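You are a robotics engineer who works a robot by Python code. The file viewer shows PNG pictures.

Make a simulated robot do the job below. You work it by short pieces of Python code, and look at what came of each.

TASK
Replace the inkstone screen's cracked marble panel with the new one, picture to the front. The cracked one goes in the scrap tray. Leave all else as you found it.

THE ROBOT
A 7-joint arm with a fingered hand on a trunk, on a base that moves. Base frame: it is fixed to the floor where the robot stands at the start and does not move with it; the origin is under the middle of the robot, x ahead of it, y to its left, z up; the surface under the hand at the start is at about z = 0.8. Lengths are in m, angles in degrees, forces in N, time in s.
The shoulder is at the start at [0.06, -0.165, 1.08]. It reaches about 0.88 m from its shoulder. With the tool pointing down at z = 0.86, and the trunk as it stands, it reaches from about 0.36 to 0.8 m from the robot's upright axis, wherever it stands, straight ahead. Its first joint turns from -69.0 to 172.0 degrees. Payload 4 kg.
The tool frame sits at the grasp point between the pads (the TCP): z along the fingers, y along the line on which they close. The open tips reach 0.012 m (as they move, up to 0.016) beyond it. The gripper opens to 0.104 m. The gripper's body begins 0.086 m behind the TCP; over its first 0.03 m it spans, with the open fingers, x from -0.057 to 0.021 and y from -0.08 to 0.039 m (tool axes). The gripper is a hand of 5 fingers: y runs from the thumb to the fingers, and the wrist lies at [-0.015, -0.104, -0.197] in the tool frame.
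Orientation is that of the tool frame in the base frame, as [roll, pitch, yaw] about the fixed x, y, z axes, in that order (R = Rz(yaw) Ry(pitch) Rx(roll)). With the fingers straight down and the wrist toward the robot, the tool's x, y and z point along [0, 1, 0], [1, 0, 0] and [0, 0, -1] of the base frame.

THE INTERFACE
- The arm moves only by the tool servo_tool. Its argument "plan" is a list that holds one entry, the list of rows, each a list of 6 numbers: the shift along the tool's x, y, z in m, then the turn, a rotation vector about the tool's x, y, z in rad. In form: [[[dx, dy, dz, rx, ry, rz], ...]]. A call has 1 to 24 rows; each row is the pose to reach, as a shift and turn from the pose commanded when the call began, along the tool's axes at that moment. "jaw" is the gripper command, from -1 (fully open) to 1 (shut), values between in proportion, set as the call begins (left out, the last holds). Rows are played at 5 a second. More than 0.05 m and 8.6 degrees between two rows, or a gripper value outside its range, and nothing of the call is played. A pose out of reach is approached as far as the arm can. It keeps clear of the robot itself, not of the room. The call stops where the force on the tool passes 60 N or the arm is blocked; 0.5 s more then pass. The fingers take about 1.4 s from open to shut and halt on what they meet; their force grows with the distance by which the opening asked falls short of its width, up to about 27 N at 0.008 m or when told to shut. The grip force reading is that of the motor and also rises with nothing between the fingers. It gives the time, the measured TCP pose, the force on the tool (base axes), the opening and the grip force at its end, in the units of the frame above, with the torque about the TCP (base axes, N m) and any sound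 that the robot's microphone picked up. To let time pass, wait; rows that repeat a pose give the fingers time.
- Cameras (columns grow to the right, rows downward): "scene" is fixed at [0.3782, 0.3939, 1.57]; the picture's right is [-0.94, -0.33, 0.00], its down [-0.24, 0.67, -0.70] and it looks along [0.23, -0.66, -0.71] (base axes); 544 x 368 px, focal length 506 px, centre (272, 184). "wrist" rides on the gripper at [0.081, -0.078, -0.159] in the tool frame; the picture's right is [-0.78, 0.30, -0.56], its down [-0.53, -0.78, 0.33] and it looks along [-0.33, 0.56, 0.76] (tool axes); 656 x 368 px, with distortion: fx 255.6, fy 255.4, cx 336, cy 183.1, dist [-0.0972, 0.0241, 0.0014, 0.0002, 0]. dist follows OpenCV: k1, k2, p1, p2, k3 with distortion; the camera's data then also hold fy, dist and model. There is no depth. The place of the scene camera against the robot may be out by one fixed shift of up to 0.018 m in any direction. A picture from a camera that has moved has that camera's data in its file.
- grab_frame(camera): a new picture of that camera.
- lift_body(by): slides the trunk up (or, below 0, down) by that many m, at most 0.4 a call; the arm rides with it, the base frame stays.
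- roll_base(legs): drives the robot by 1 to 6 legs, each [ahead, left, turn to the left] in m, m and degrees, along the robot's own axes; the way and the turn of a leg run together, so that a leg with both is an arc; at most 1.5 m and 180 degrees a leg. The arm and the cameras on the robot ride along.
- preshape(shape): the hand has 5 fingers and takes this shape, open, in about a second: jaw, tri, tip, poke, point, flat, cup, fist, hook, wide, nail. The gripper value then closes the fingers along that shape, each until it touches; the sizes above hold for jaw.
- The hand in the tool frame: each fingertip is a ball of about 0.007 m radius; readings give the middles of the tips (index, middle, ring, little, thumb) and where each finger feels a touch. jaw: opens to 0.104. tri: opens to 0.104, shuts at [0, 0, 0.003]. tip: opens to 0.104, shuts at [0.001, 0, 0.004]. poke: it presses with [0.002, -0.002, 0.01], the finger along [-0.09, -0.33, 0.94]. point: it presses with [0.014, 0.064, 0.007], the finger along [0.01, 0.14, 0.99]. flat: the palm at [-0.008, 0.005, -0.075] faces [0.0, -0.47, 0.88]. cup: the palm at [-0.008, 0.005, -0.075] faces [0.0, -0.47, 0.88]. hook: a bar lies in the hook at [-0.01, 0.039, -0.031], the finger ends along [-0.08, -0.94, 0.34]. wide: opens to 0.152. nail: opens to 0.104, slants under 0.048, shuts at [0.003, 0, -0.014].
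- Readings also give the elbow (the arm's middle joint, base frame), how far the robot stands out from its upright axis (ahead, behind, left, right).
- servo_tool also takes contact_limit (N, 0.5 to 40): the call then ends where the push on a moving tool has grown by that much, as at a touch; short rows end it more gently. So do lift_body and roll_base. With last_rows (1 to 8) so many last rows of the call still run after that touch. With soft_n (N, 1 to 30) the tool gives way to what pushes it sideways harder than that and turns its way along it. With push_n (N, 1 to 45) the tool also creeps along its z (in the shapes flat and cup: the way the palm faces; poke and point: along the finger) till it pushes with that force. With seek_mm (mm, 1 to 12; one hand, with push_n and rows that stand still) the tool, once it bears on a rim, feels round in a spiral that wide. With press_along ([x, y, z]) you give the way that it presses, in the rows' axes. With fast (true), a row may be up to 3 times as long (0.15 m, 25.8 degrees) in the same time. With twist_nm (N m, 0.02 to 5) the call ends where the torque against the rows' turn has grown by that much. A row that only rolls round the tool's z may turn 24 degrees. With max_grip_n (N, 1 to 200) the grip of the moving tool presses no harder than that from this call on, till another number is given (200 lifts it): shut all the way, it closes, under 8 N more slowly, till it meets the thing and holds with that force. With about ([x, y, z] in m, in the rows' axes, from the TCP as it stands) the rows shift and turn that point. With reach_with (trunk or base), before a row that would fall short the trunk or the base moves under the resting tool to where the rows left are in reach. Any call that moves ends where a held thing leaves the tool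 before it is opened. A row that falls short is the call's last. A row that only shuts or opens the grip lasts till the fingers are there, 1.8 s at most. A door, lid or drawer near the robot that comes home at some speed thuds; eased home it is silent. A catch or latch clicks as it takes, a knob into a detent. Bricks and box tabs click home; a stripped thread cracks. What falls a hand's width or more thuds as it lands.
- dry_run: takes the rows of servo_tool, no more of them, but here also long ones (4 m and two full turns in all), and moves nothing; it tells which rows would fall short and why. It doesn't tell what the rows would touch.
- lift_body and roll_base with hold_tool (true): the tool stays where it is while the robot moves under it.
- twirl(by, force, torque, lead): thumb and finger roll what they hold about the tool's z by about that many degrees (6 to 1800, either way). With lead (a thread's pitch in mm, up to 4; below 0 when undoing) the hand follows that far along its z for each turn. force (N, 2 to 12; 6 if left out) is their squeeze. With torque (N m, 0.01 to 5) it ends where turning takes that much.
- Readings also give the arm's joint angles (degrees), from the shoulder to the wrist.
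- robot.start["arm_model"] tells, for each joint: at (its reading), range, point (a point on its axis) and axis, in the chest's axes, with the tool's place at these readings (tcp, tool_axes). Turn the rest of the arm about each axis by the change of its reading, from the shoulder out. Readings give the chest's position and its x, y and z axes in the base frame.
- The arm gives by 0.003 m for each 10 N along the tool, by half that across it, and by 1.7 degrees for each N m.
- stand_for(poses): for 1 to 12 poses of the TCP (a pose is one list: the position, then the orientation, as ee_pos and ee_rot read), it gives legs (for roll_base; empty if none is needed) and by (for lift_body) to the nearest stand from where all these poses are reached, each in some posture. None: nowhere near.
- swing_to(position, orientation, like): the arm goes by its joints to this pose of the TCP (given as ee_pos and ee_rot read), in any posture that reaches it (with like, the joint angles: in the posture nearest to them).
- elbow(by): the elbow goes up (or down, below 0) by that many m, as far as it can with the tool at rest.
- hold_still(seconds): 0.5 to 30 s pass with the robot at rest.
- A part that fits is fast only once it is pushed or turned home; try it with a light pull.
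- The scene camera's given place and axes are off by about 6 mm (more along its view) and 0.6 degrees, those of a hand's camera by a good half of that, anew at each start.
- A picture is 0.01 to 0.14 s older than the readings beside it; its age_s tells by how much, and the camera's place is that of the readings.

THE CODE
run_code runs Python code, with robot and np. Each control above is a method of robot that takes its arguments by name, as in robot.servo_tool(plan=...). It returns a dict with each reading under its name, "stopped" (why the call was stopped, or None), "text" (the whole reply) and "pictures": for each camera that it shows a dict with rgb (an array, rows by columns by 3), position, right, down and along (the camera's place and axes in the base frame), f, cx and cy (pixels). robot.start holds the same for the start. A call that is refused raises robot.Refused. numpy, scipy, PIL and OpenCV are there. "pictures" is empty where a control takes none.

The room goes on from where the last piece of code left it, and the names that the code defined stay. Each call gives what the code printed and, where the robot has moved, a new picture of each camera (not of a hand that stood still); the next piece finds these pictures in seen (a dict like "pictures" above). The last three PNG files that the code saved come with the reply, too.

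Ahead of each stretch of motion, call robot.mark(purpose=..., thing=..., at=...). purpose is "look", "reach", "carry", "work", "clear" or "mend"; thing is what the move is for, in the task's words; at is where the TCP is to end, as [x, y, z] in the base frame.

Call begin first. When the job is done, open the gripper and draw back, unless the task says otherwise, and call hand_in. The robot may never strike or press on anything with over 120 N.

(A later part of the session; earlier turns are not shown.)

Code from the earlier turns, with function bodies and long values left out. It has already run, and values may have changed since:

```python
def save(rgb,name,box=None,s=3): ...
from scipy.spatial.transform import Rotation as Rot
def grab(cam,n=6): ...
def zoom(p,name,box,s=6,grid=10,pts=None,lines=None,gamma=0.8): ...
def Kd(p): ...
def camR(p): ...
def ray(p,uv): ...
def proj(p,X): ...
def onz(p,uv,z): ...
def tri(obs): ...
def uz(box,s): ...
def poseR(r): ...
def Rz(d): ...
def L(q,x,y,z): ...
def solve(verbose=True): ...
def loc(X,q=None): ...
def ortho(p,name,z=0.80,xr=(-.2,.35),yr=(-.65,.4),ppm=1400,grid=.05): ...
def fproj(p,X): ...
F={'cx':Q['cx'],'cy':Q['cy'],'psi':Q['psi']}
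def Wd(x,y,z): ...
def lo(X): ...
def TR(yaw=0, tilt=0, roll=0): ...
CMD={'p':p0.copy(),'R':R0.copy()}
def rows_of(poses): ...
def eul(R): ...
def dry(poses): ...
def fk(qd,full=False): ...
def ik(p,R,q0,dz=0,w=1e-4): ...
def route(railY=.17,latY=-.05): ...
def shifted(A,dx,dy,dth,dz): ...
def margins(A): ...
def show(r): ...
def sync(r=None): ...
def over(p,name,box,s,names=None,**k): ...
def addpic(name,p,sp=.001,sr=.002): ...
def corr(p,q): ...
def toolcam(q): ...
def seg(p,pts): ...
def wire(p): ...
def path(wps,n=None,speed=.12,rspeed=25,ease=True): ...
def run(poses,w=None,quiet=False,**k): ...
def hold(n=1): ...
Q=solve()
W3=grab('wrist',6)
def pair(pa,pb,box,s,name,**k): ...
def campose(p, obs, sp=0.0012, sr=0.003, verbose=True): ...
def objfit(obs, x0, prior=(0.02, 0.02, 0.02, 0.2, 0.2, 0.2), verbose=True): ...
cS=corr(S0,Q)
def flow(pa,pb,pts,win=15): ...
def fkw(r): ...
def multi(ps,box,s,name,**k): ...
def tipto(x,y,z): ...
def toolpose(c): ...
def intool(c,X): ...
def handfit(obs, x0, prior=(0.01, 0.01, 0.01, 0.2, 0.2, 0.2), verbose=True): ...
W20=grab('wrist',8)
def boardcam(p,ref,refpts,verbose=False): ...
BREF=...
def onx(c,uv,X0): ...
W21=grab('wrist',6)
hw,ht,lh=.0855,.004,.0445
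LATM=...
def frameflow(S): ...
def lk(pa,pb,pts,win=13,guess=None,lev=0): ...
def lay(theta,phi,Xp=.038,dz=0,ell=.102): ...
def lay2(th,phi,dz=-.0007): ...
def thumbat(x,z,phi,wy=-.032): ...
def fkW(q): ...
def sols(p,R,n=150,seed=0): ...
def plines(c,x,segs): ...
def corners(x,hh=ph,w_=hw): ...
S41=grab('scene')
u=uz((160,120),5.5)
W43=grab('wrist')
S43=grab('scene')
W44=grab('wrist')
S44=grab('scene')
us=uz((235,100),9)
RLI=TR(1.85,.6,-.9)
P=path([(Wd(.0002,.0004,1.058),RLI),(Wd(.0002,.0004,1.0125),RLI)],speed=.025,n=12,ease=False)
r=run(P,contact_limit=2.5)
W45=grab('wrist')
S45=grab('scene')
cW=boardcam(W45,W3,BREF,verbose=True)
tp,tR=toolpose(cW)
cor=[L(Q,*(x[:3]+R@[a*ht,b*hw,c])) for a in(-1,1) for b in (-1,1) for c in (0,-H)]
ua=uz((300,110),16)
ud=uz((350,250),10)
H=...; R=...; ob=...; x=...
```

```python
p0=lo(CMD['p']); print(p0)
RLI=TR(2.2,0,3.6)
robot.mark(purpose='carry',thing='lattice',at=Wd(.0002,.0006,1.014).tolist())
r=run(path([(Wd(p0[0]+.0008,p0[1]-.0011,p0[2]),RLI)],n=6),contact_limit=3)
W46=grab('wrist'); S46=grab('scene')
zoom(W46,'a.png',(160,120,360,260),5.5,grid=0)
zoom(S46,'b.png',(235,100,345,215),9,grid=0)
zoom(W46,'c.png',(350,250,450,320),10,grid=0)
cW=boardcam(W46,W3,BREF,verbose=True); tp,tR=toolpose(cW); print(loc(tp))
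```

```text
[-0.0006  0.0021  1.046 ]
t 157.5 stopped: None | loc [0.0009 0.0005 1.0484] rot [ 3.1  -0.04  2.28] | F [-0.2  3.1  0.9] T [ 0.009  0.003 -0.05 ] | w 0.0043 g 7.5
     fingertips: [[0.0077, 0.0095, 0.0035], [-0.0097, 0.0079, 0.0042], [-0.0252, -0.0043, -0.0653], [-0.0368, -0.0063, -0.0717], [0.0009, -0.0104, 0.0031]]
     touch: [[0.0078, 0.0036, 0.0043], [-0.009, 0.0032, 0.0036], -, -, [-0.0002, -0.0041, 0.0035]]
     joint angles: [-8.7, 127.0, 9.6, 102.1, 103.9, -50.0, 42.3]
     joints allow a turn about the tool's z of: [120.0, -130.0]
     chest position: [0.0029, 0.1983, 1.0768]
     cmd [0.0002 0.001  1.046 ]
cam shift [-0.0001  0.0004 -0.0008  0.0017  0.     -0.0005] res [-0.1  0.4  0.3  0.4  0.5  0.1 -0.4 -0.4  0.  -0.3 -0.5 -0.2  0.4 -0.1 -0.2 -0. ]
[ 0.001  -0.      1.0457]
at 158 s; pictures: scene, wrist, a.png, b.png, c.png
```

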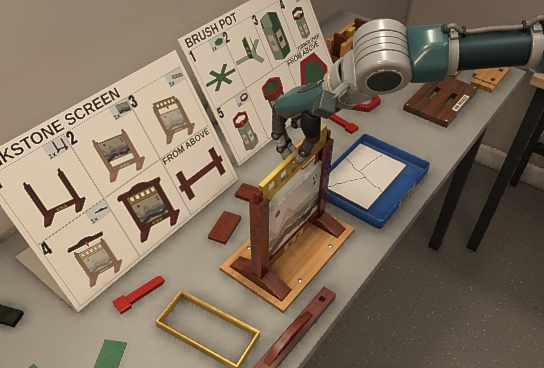

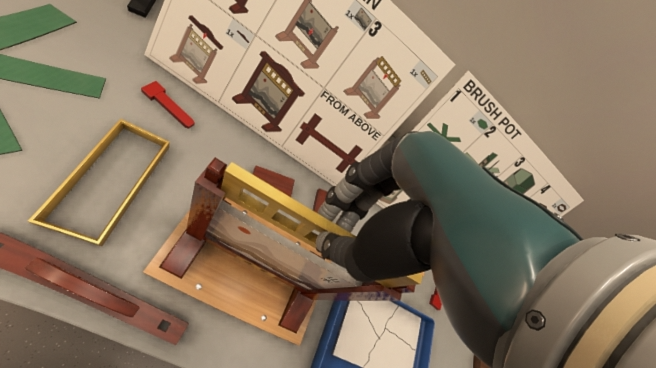

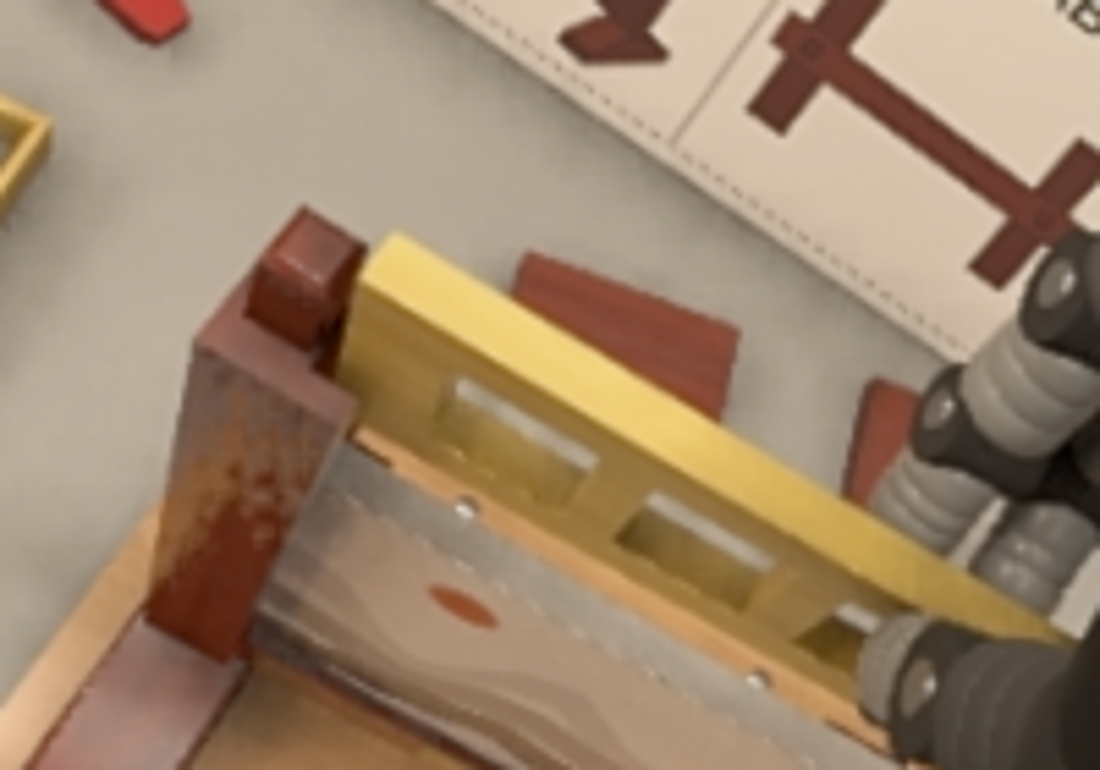

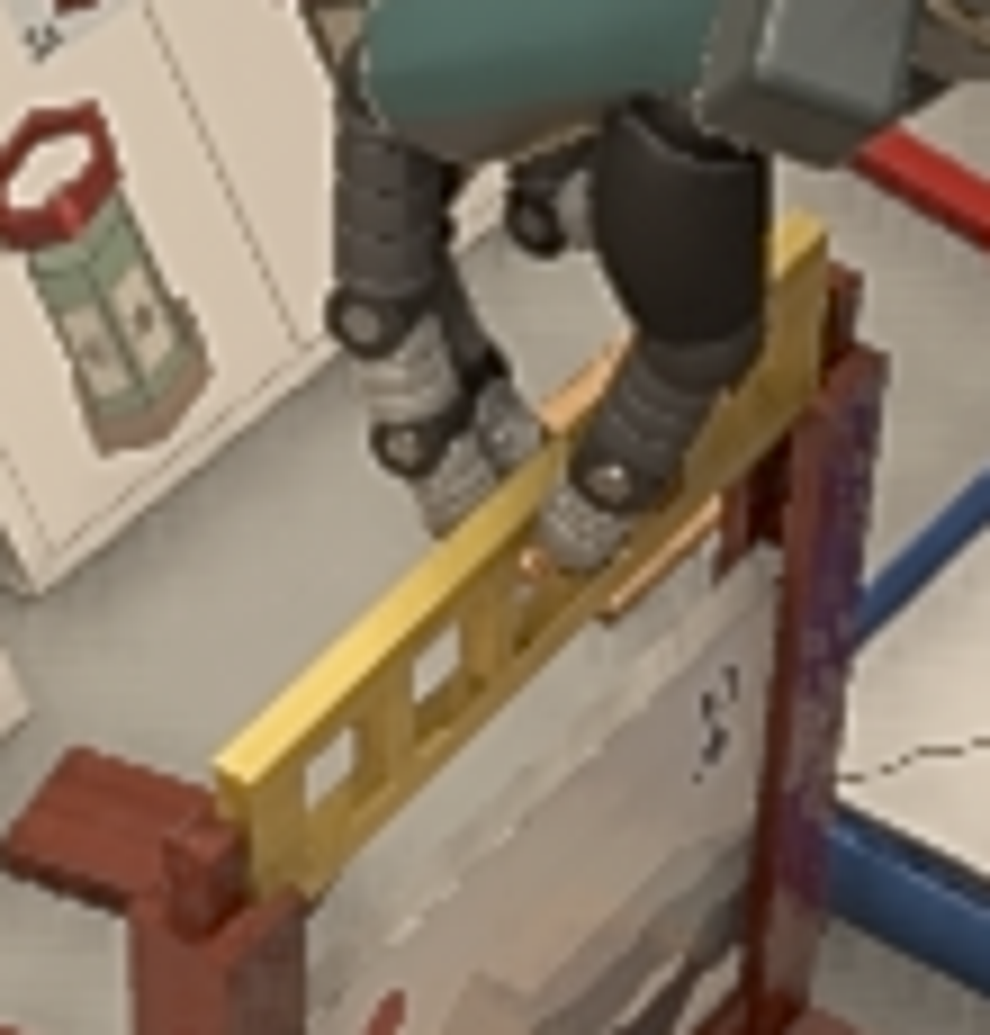

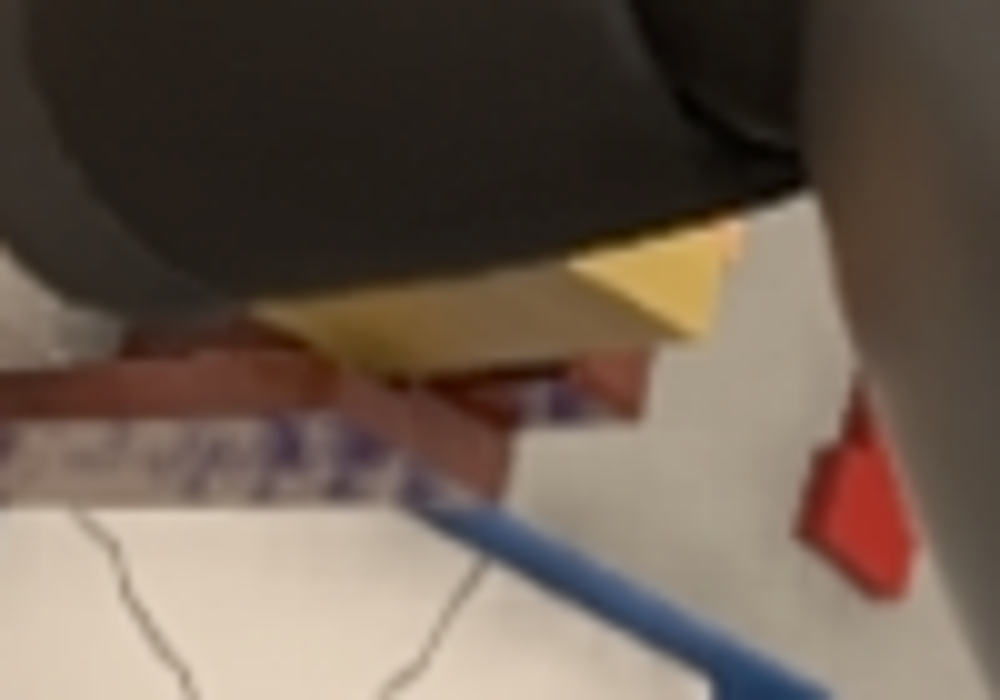

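```python
H=.042
ob=[(cW,LATM[0],u(393,231),.4),(cW,LATM[1],u(358,278),.4),(cW,LATM[4],u(456,377),.7),(cW,LATM[6],u(656,490),.7),(cW,LATM[8],u(843,603),.7),
    (cS,LATM[0],us(215,765),.4),(cS,LATM[1],us(245,787),.4),(cW,(-ht,-hw,0),ud(706,340),.4),(cW,(-ht,-hw,-H),ud(375,380),.8),(cS,(-ht,-hw,0),us(829,230),.4),(cS,(ht,-hw,0),us(798,210),.4)]
x=objfit([(c,m,np.array(a),s) for c,m,a,s in ob],[0,0,1.048,0,0,0])
R=Rot.from_rotvec(x[3:]).as_matrix()
print('bottom left',(x[:3]+R@[0,hw,-H]).round(4),'bottom right',(x[:3]+R@[0,-hw,-H]).round(4))
print('top left',(x[:3]+R@[0,hw,0]).round(4),'top right',(x[:3]+R@[0,-hw,0]).round(4))
print('post R',loc(onz(cW,ud(500,505),1.0165)).round(4),'post L',loc(onz(cW,u(194,340),1.0165)).round(4), 'lip end',loc(onz(cW,u(312,368),1.0165)).round(4))
multi([S44,S45,S46],(245,180,280,215),12,'a.png')
multi([S44,S45,S46],(310,120,340,165),12,'b.png')
```

```text
pos [-0.0005  0.0006  1.0481] ± [0.0002 0.0002 0.0003] rot [-3.96  0.01 -0.25] ± [0.25 0.98 0.15] 
 res [ 1.  -0.6  0.  -0.4 -1.7 -1.  -0.7  0.7  2.1  1.  -0.4  1.   1.7  0.9 -0.1 -0.4  1.1 -0.3  1.   0.2 -0.4  1. ]
bottom left [-0.0002  0.083   1.0003] bottom right [-0.0009 -0.0876  1.0121]
top left [-0.0002  0.0859  1.0422] top right [-0.0009 -0.0847  1.054 ]
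post R [-0.0118 -0.1005  1.0165] post L [-0.0121  0.1003  1.0165] lip end [-0.0069  0.0864  1.0165]
at 158 s; pictures: a.png, b.png
```

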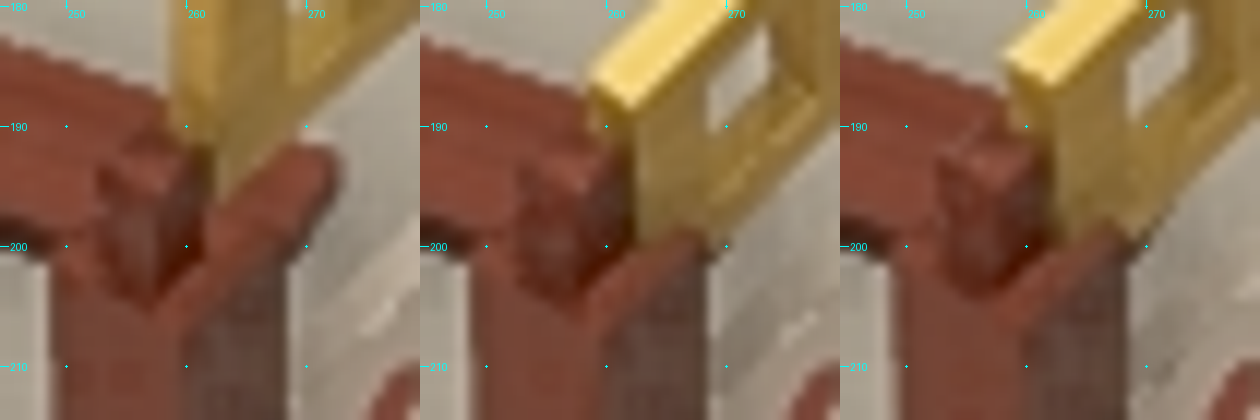

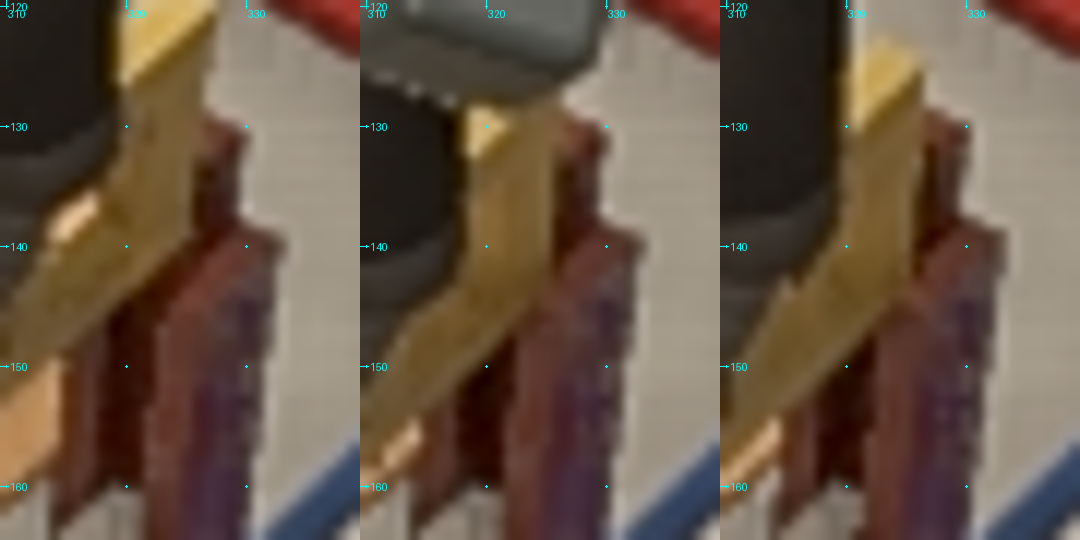

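```python
p0=lo(CMD['p'])
robot.mark(purpose='mend',thing='lattice',at=Wd(p0[0],p0[1]+.0007,p0[2]).tolist())
mk=lambda dy,dz,ro:(Wd(p0[0],p0[1]+dy,p0[2]+dz),TR(2.3,0,ro))
P=[mk(.0013,.0005,3.6),mk(.0026,.001,3.7),mk(.0025,.001,4.2),mk(.0021,.001,5),mk(.0016,.0007,5.8),mk(.0011,.0003,6.6),mk(.0008,0,7.3),mk(.0008,0,7.3)]
r=run(P)
RLI=CMD['R'].copy()
W47=grab('wrist'); S47=grab('scene')
zoom(W47,'a.png',(160,120,360,260),5.5,grid=0)
zoom(S47,'b.png',(235,100,345,215),9,grid=0)
zoom(W47,'c.png',(350,250,450,320),10,grid=0)
cW=boardcam(W47,W3,BREF,verbose=True); tp,tR=toolpose(cW); print(loc(tp))
```

```text
t 159.2 stopped: None | loc [ 0.0008 -0.0001  1.0464] rot [6.9  0.23 2.09] | F [-0.2  1.2  0.8] T [-0.028 -0.01   0.02 ] | w 0.0042 g 6.6
     fingertips: [[0.0077, 0.0095, 0.0035], [-0.0094, 0.008, 0.0024], [-0.0252, -0.0043, -0.0653], [-0.0368, -0.0063, -0.0717], [0.0004, -0.0101, 0.0032]]
     touch: [[0.008, 0.0036, 0.0033], [-0.0088, 0.0033, 0.0032], -, -, [-0.0016, -0.0034, 0.0031]]
     joint angles: [-8.1, 124.3, 9.9, 101.4, 105.7, -49.8, 41.1]
     joints allow a turn about the tool's z of: [130.0, -130.0]
     chest position: [0.0029, 0.1981, 1.0768]
     cmd [0.0002 0.0018 1.046 ]
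cam shift [ 0.     -0.0003 -0.001  -0.0002 -0.0003  0.0013] res [-0.2  0.3  0.2  0.4  0.7  0.2 -0.4 -0.3 -0.1 -0.3 -0.5 -0.   0.3 -0.1 -0.1 -0.2]
[0.0012 0.0012 1.0449]
at 159 s; pictures: scene, wrist, a.png, b.png, c.png
```

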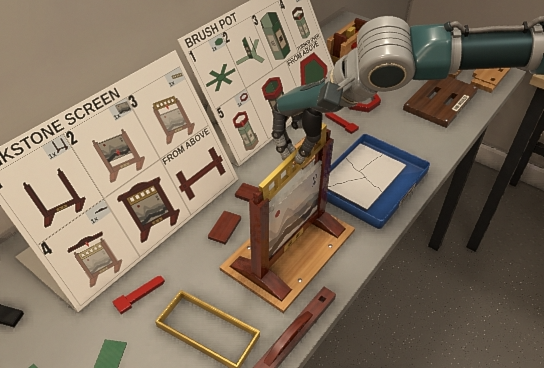

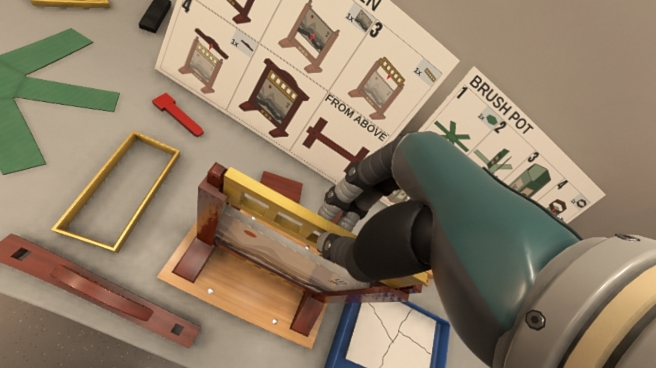

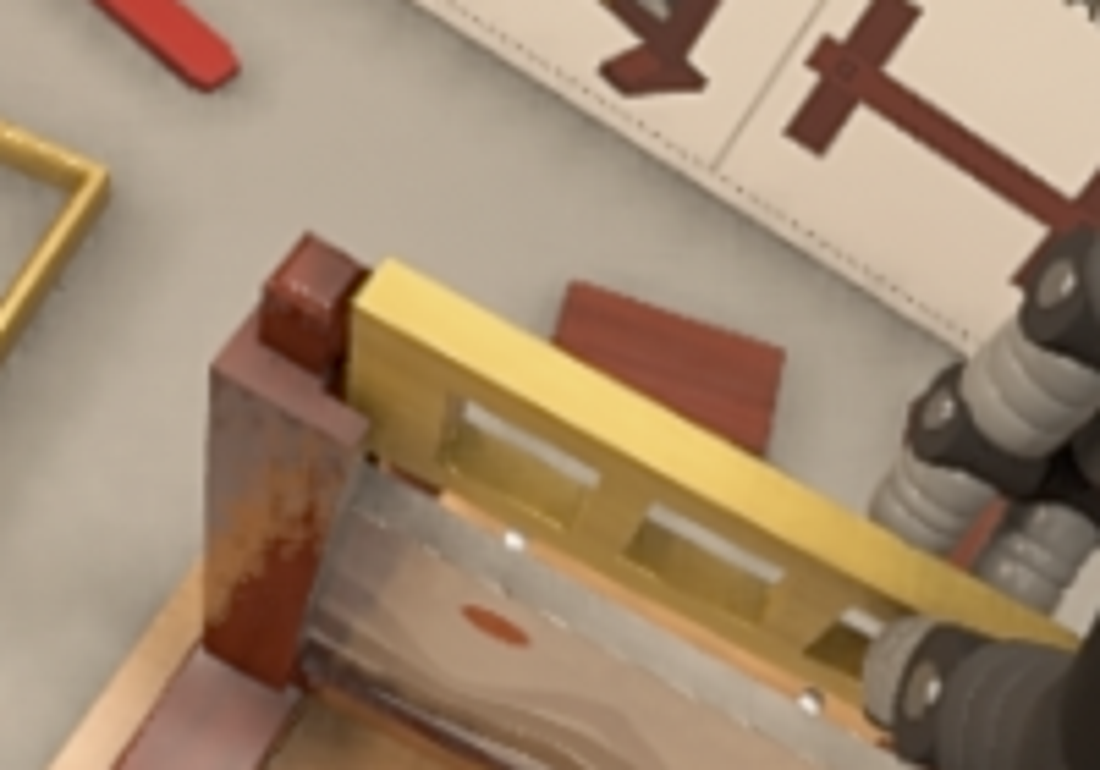

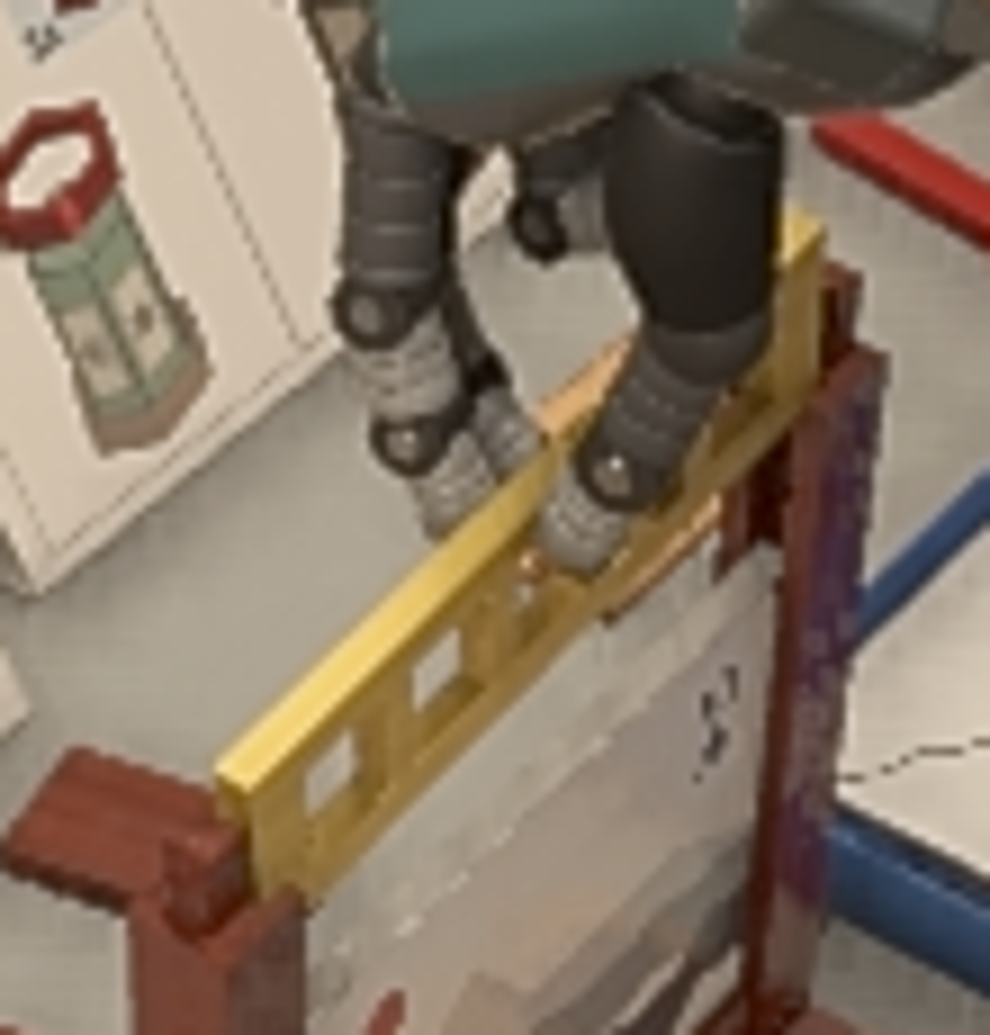

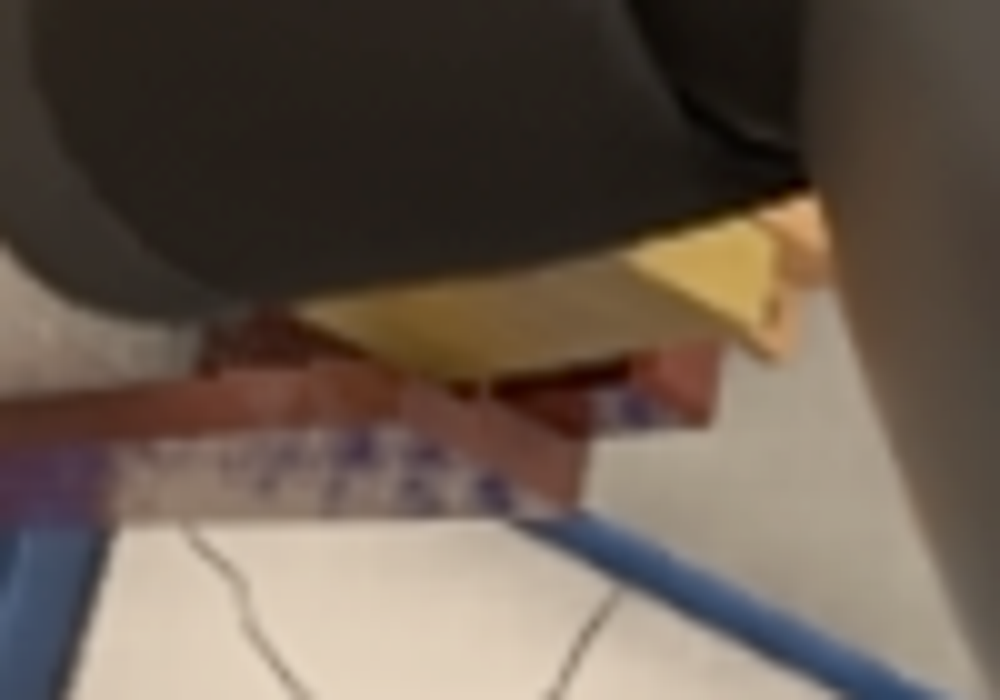

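```python
ob=[(cW,LATM[0],u(386,257),.4),(cW,LATM[1],u(351,302),.4),(cW,LATM[4],u(465,396),.7),(cW,LATM[6],u(655,503),.7),(cW,LATM[8],u(848,606),.7),
    (cS,LATM[0],us(215,770),.4),(cS,LATM[1],us(245,792),.4),(cW,(-ht,-hw,0),ud(750,332),.6),(cW,(-ht,-hw,-H),ud(440,385),.8),(cS,(-ht,-hw,0),us(826,230),.4),(cS,(ht,-hw,0),us(795,208),.4)]
x=objfit([(c,m,np.array(a),s) for c,m,a,s in ob],[0,0,1.048,0,0,0])
R=Rot.from_rotvec(x[3:]).as_matrix()
print('bottom left',(x[:3]+R@[0,hw,-H]).round(4),'bottom right',(x[:3]+R@[0,-hw,-H]).round(4))
print('top left',(x[:3]+R@[0,hw,0]).round(4),'top right',(x[:3]+R@[0,-hw,0]).round(4))
print('post R',loc(onz(cW,ud(578,515),1.0165)).round(4),'post L',loc(onz(cW,u(211,366),1.0165)).round(4), 'lip end',loc(onz(cW,u(328,392),1.0165)).round(4))
zoom(S41,'a.png',(308,124,340,168),22,grid=0,gamma=.55)
zoom(W43,'b.png',(192,168,232,212),22,grid=0,gamma=.55)
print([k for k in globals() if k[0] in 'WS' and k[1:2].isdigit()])
```

```text
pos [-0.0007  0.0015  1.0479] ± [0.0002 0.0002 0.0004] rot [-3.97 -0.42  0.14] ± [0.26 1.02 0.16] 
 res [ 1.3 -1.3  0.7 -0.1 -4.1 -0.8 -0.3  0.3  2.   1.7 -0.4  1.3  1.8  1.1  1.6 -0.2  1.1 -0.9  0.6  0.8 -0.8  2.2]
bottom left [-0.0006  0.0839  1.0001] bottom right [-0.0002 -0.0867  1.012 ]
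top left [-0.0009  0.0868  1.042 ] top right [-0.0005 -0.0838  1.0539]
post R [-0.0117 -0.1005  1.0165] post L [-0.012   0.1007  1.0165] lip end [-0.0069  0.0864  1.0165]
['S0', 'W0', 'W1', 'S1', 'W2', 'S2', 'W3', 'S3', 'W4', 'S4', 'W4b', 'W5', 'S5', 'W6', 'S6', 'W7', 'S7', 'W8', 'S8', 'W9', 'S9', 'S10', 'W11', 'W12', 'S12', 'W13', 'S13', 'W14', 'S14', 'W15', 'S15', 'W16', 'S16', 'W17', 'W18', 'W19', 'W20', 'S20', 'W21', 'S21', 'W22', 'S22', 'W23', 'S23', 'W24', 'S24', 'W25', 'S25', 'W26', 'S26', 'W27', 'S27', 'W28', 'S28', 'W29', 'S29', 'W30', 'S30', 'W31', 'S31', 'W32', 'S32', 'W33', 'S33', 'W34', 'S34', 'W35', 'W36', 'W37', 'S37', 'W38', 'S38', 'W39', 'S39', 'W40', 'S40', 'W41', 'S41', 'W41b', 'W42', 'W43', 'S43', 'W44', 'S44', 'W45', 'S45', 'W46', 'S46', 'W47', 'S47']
at 159 s; pictures: a.png, b.png
```

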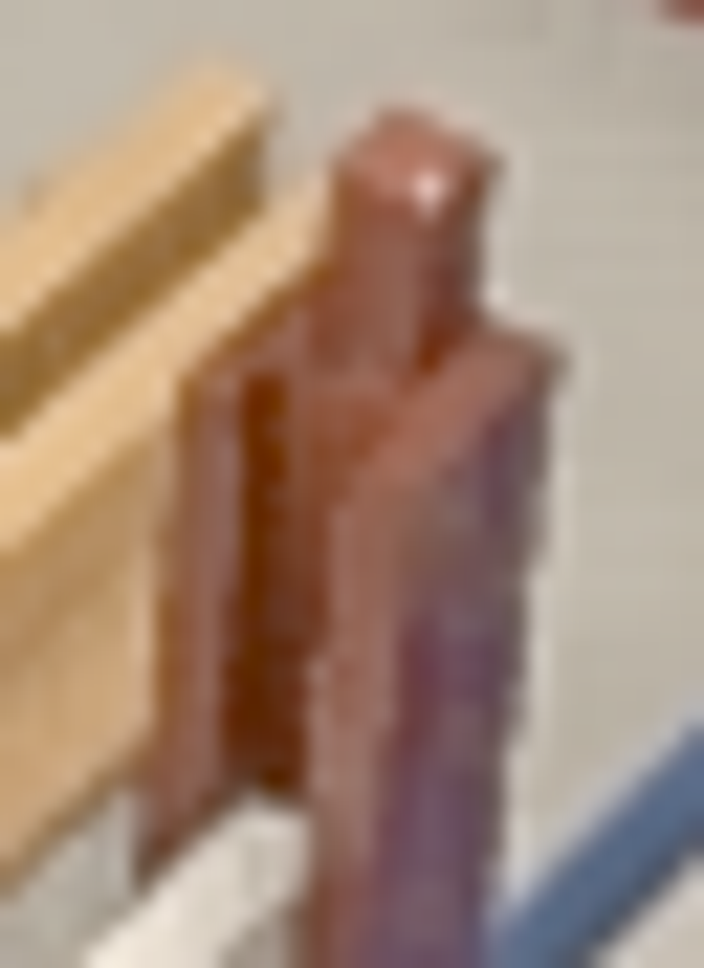

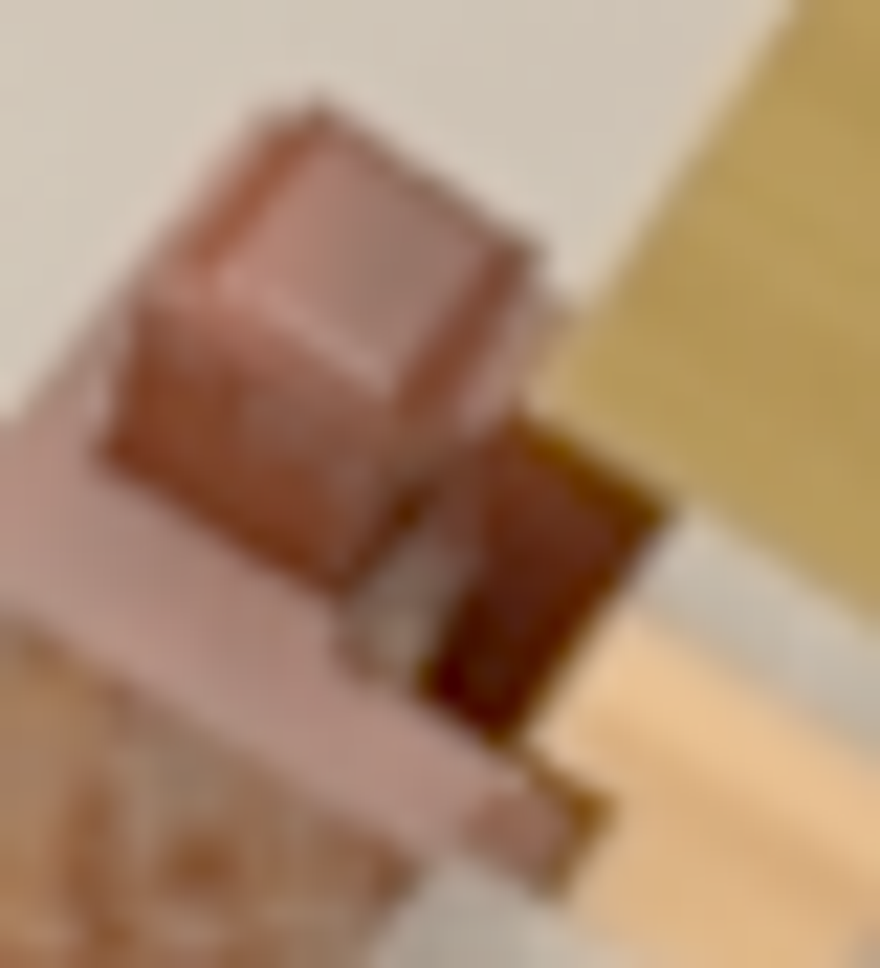

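```python
r=robot.hold_still(seconds=1.0)
print(r['text'])
Rl=Rz(-F['psi'])
for k in ('mean force','wrist_force','wrist_torque'):
    if k in r: print(k,(Rl@np.array(r[k])).round(3))
multi([W45,W46,W47],(372,268,436,306),8,'a.png')
zoom(W47,'b.png',(375,265,440,310),16,grid=0,gamma=.6)
zoom(W47,'c.png',(192,158,247,213),18,grid=0,gamma=.6)
```

```text
t: 160.2
ee_pos: [0.5308, -0.1739, 1.0461]
ee_rot: [179.9, -7.2, 73.5]
wrist_force: [0.9, 2.0, 1.2]
mean force: [1.01, 2.31, 0.95]
wrist_torque: [-0.06, 0.01, 0.03]
gripper_width: 0.0042
gripper_force: 7.3
shape: tri
fingertips: [[0.0077, 0.0095, 0.0035], [-0.0094, 0.008, 0.0024], [-0.0252, -0.0043, -0.0653], [-0.0368, -0.0063, -0.0717], [0.0004, -0.0101, 0.0032]]
touch: [[0.0086, 0.004, 0.0044], [-0.0092, 0.0038, 0.0029], -, -, [-0.0014, -0.0042, 0.003]]
joint angles: [-7.8, 124.0, 9.6, 101.7, 105.3, -49.5, 41.3]
elbow: [0.1085, -0.2461, 1.2675]
trunk travel left (down, up): [-0.572, 0.338]
robot x, y, heading: [-0.0035, 0.2002, -0.0]
stands out: [0.578, 0.24, 0.24, 0.524]
chest position: [0.0029, 0.1982, 1.0768]
chest axes: [[1.0, -0.0019, -0.0017], [0.0019, 1.0, 0.003], [0.0017, -0.003, 1.0]]
mean force [0.217 2.512 0.95 ]
wrist_force [0.212 2.183 1.2  ]
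wrist_torque [-0.06 -0.01  0.03]
at 160 s; pictures: scene, wrist, a.png, b.png, c.png
```

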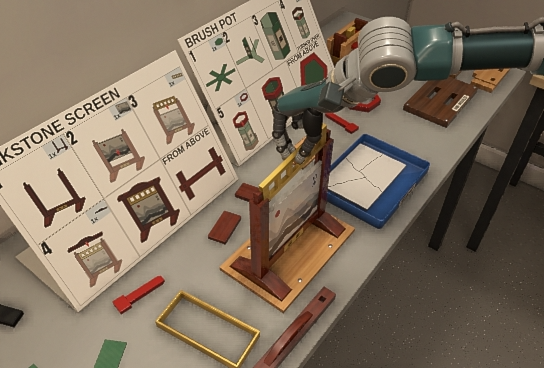

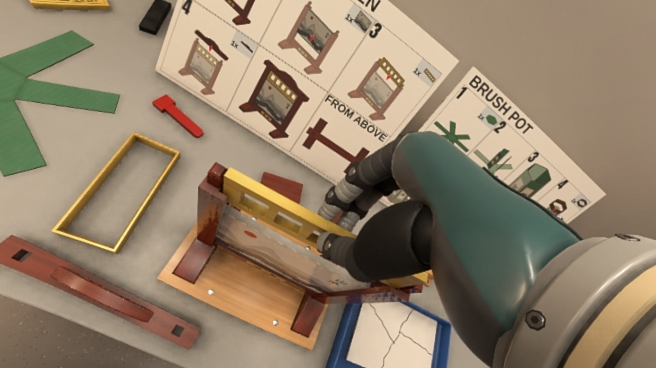

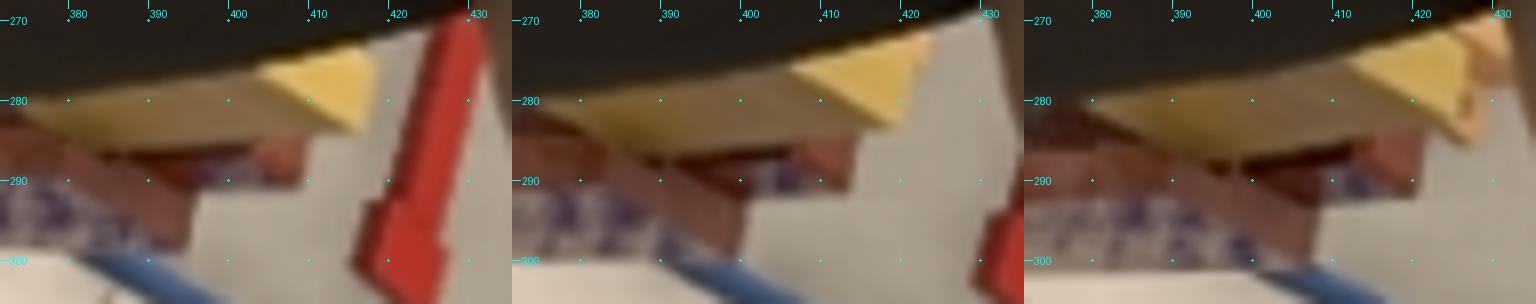

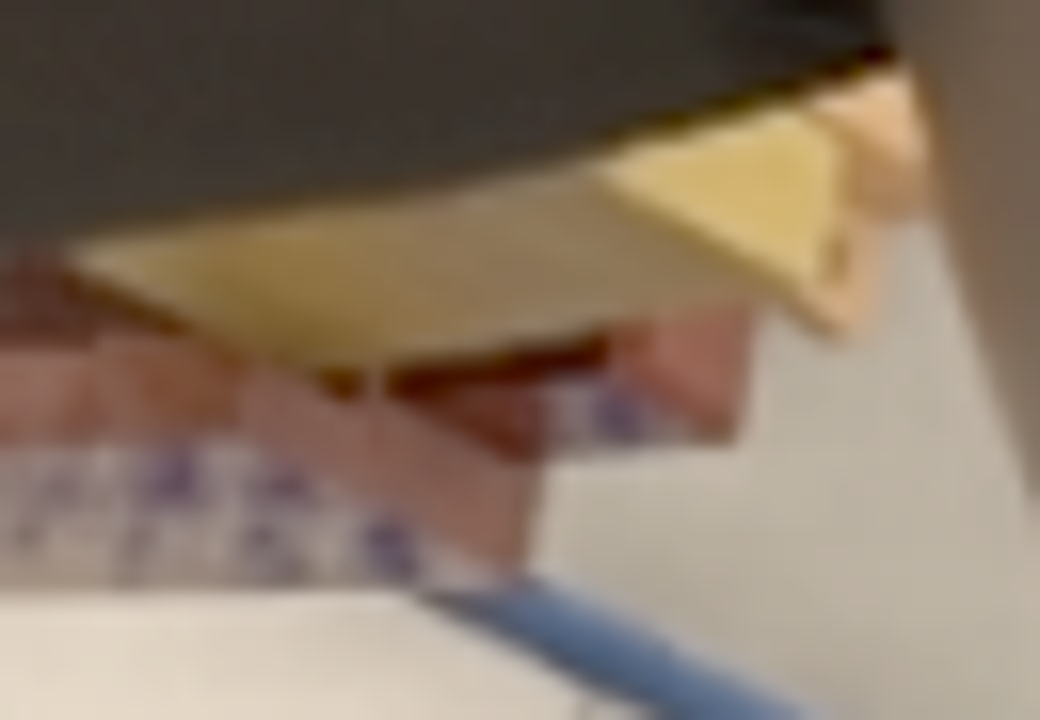

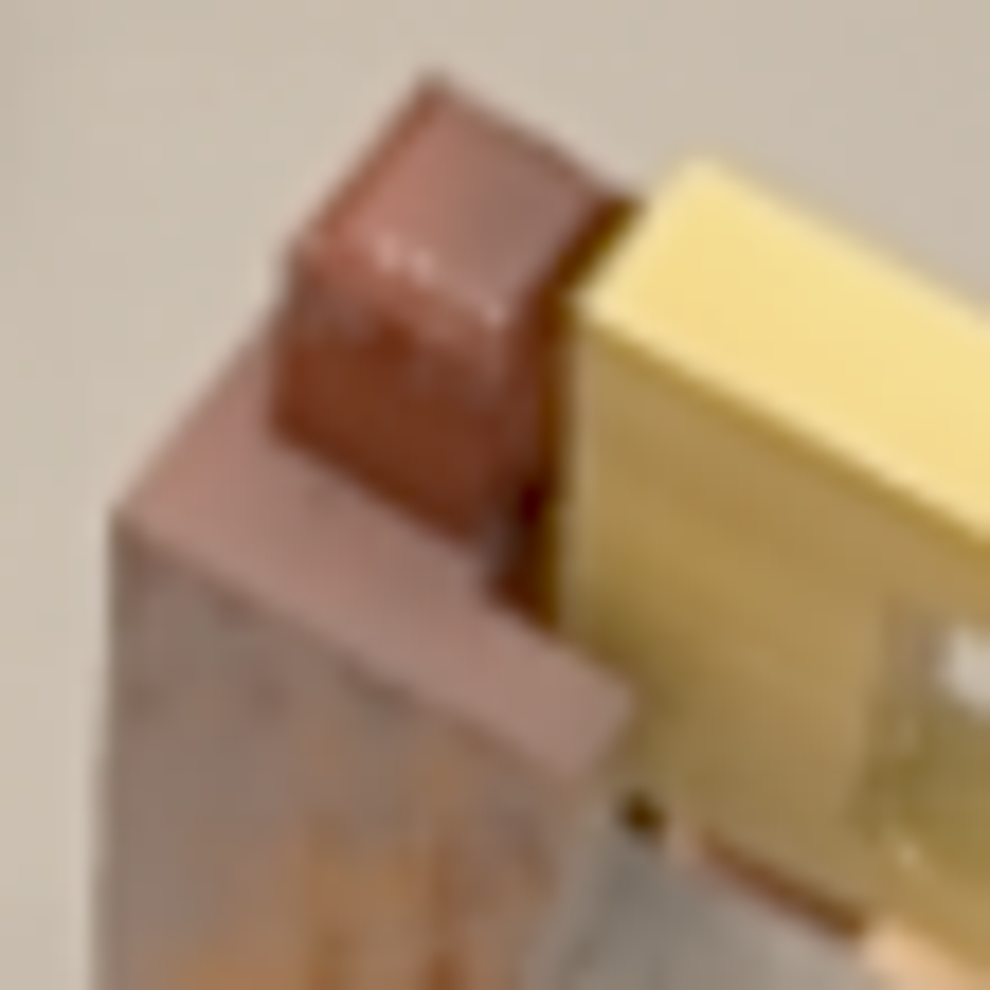

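```python
p0=lo(CMD['p'])
robot.mark(purpose='mend',thing='lattice',at=Wd(p0[0],p0[1]+.0005,p0[2]+.0062).tolist())
r=run(path([(Wd(p0[0],p0[1]+.0005,p0[2]+.0062),TR(2.3,0,8.0))],n=5)+[(Wd(p0[0],p0[1]+.0005,p0[2]+.0062),TR(2.3,0,8.0))]*3)
RLI=CMD['R'].copy()
W48=grab('wrist'); S48=grab('scene')
zoom(W48,'a.png',(160,120,360,260),5.5,grid=0)
zoom(S48,'b.png',(235,100,345,215),9,grid=0)
zoom(W48,'c.png',(350,250,450,320),10,grid=0)
cW=boardcam(W48,W3,BREF,verbose=True); tp,tR=toolpose(cW); print(loc(tp))
```

```text
t 161.9 stopped: None | loc [ 0.0008 -0.0003  1.052 ] rot [7.8  0.15 2.18] | F [-0.1 -0.3 -1.9] T [-0.025 -0.019 -0.01 ] | w 0.0043 g 7.1
     mean force: [0.02, -0.12, -0.13]
     fingertips: [[0.0077, 0.0095, 0.0035], [-0.0094, 0.008, 0.0024], [-0.0252, -0.0043, -0.0653], [-0.0368, -0.0063, -0.0717], [-0.0007, -0.0093, 0.0032]]
     touch: [[0.0082, 0.005, 0.0045], [-0.0093, 0.0031, 0.0036], -, -, [-0.0013, -0.0059, 0.0027]]
     joint angles: [-7.4, 123.8, 10.2, 101.1, 106.3, -50.3, 40.7]
     joints allow a turn about the tool's z of: [120.0, -130.0]
     chest position: [0.0024, 0.1963, 1.0768]
     cmd [0.0002 0.0023 1.0522]
cam shift [-0.0004 -0.0002 -0.0017  0.0005  0.0008  0.0004] res [-0.2  0.3  0.3  0.4  0.8  0.2 -0.5 -0.3  0.  -0.3 -0.5  0.   0.2 -0.1 -0.2 -0.1]
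[0.0012 0.0006 1.0513]
at 162 s; pictures: scene, wrist, a.png, b.png, c.png
```

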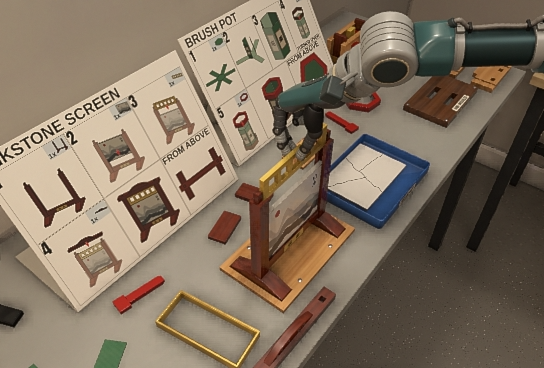

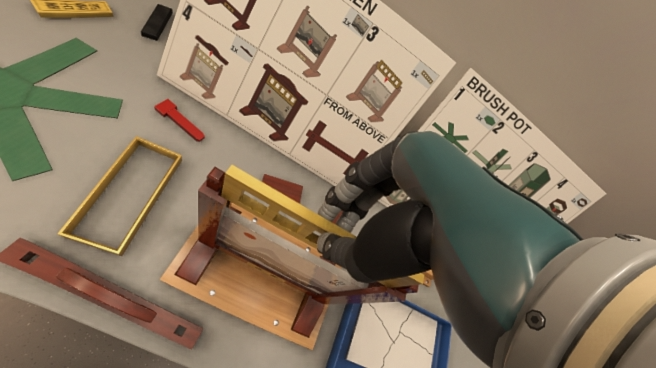

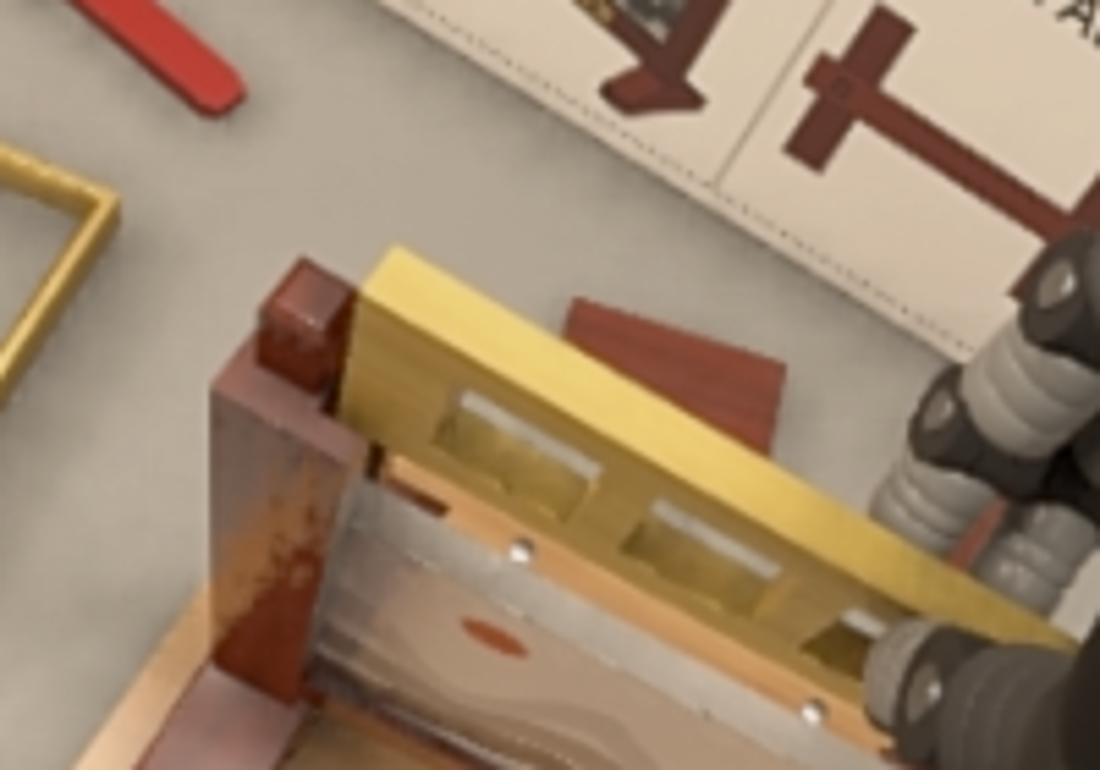

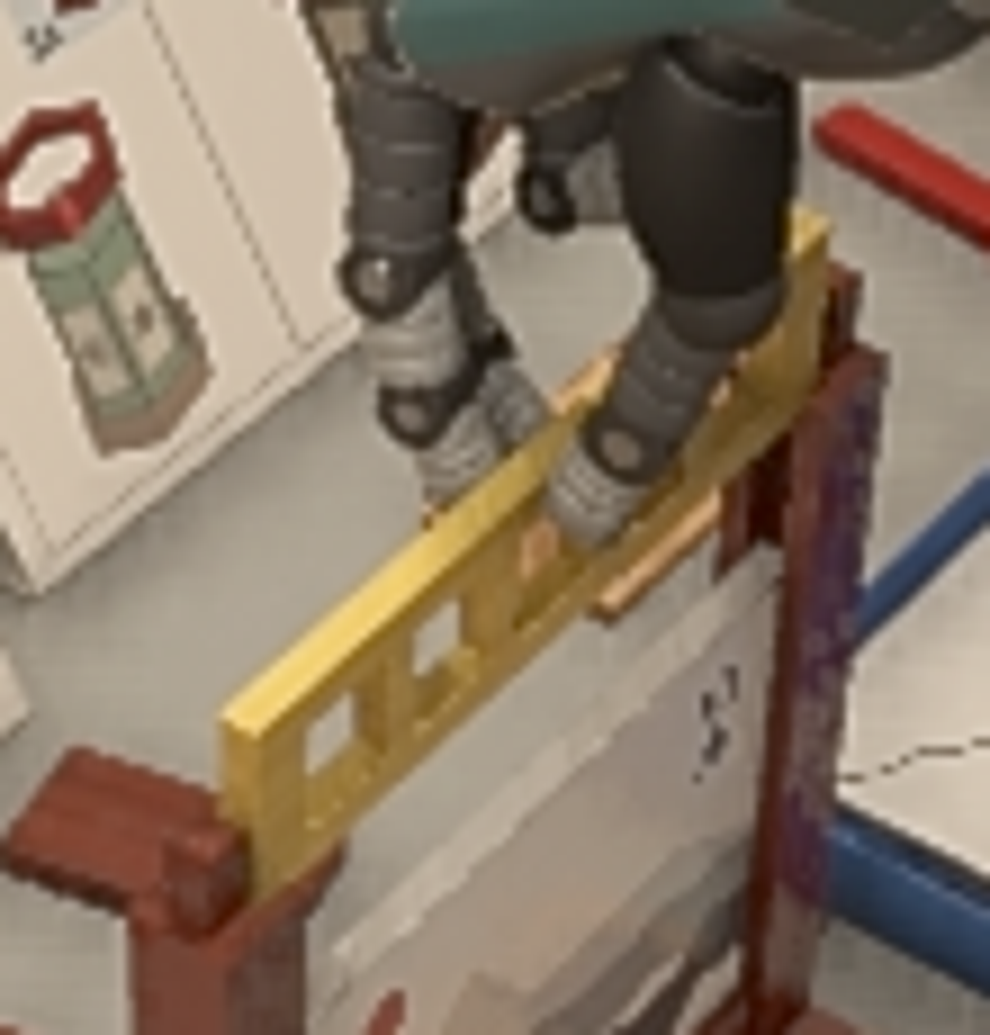

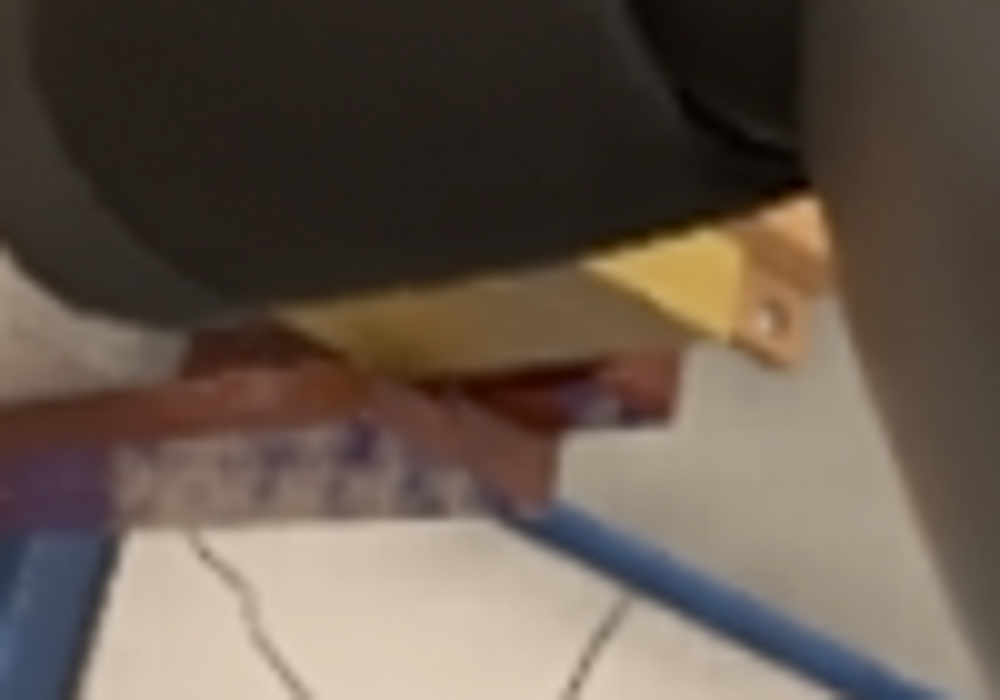

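```python
H=.042
ob=[(cW,LATM[0],u(396,242),.4),(cW,LATM[1],u(357,291),.4),(cW,LATM[4],u(465,387),.9),(cW,LATM[6],u(657,498),.7),(cW,LATM[8],u(848,607),.7),
    (cS,LATM[0],us(218,716),.4),(cS,LATM[1],us(250,738),.4),(cW,(-ht,-hw,0),ud(728,338),.5),(cW,(-ht,-hw,-H),ud(405,380),.8),(cS,(-ht,-hw,0),us(833,225),.4),(cS,(ht,-hw,0),us(803,205),.4)]
x=objfit([(c,m,np.array(a),s) for c,m,a,s in ob],[0,0,1.054,0,0,0])
R=Rot.from_rotvec(x[3:]).as_matrix()
print('bottom left',(x[:3]+R@[0,hw,-H]).round(4),'bottom right',(x[:3]+R@[0,-hw,-H]).round(4))
print('top left',(x[:3]+R@[0,hw,0]).round(4),'top right',(x[:3]+R@[0,-hw,0]).round(4))
print('post R',loc(onz(cW,ud(550,515),1.0165)).round(4),'post L',loc(onz(cW,u(211,386),1.0165)).round(4), 'lip end',loc(onz(cW,u(323,410),1.0165)).round(4))
print(flow(S44,S48,[(257,196),(330,141),(318,183),(262,282),(262,240)],9).round(2))
print(flow(S47,S48,[(257,196),(330,141),(318,183),(262,282),(262,240)],9).round(2))
zoom(W48,'c.png',(192,158,247,213),18,grid=0,gamma=.6)
zoom(W48,'b.png',(375,265,440,310),16,grid=0,gamma=.6)
multi([W20,W21],(192,148,262,218),10,'a.png')
```

```text
pos [-0.0008  0.0003  1.0544] ± [0.0002 0.0002 0.0003] rot [-0.3  -0.71 -0.03] ± [0.24 1.01 0.16] 
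 res [-0.2 -0.4  0.8 -0.7 -2.5 -0.8  0.1  0.4  2.3  1.3 -0.5  0.9  1.2  0.8  0.3  0.6  0.7 -0.5  0.3  0.2 -1.4  1. ]
bottom left [-0.0002  0.0856  1.0119] bottom right [-0.0003 -0.0854  1.0128]
top left [-0.0007  0.0858  1.0539] top right [-0.0008 -0.0852  1.0548]
post R [-0.0114 -0.1011  1.0165] post L [-0.0114  0.1009  1.0165] lip end [-0.0064  0.0867  1.0165]
[[ 0.25 -0.25]
 [ 0.27 -0.27]
 [ 0.19  0.28]
 [-0.45 -0.62]
 [-0.35  0.98]]
[[ 0.   -0.1 ]
 [ 0.    0.02]
 [ 0.05  0.02]
 [ 0.17  0.04]
 [-0.57 -2.5 ]]
at 162 s; pictures: c.png, b.png, a.png
```

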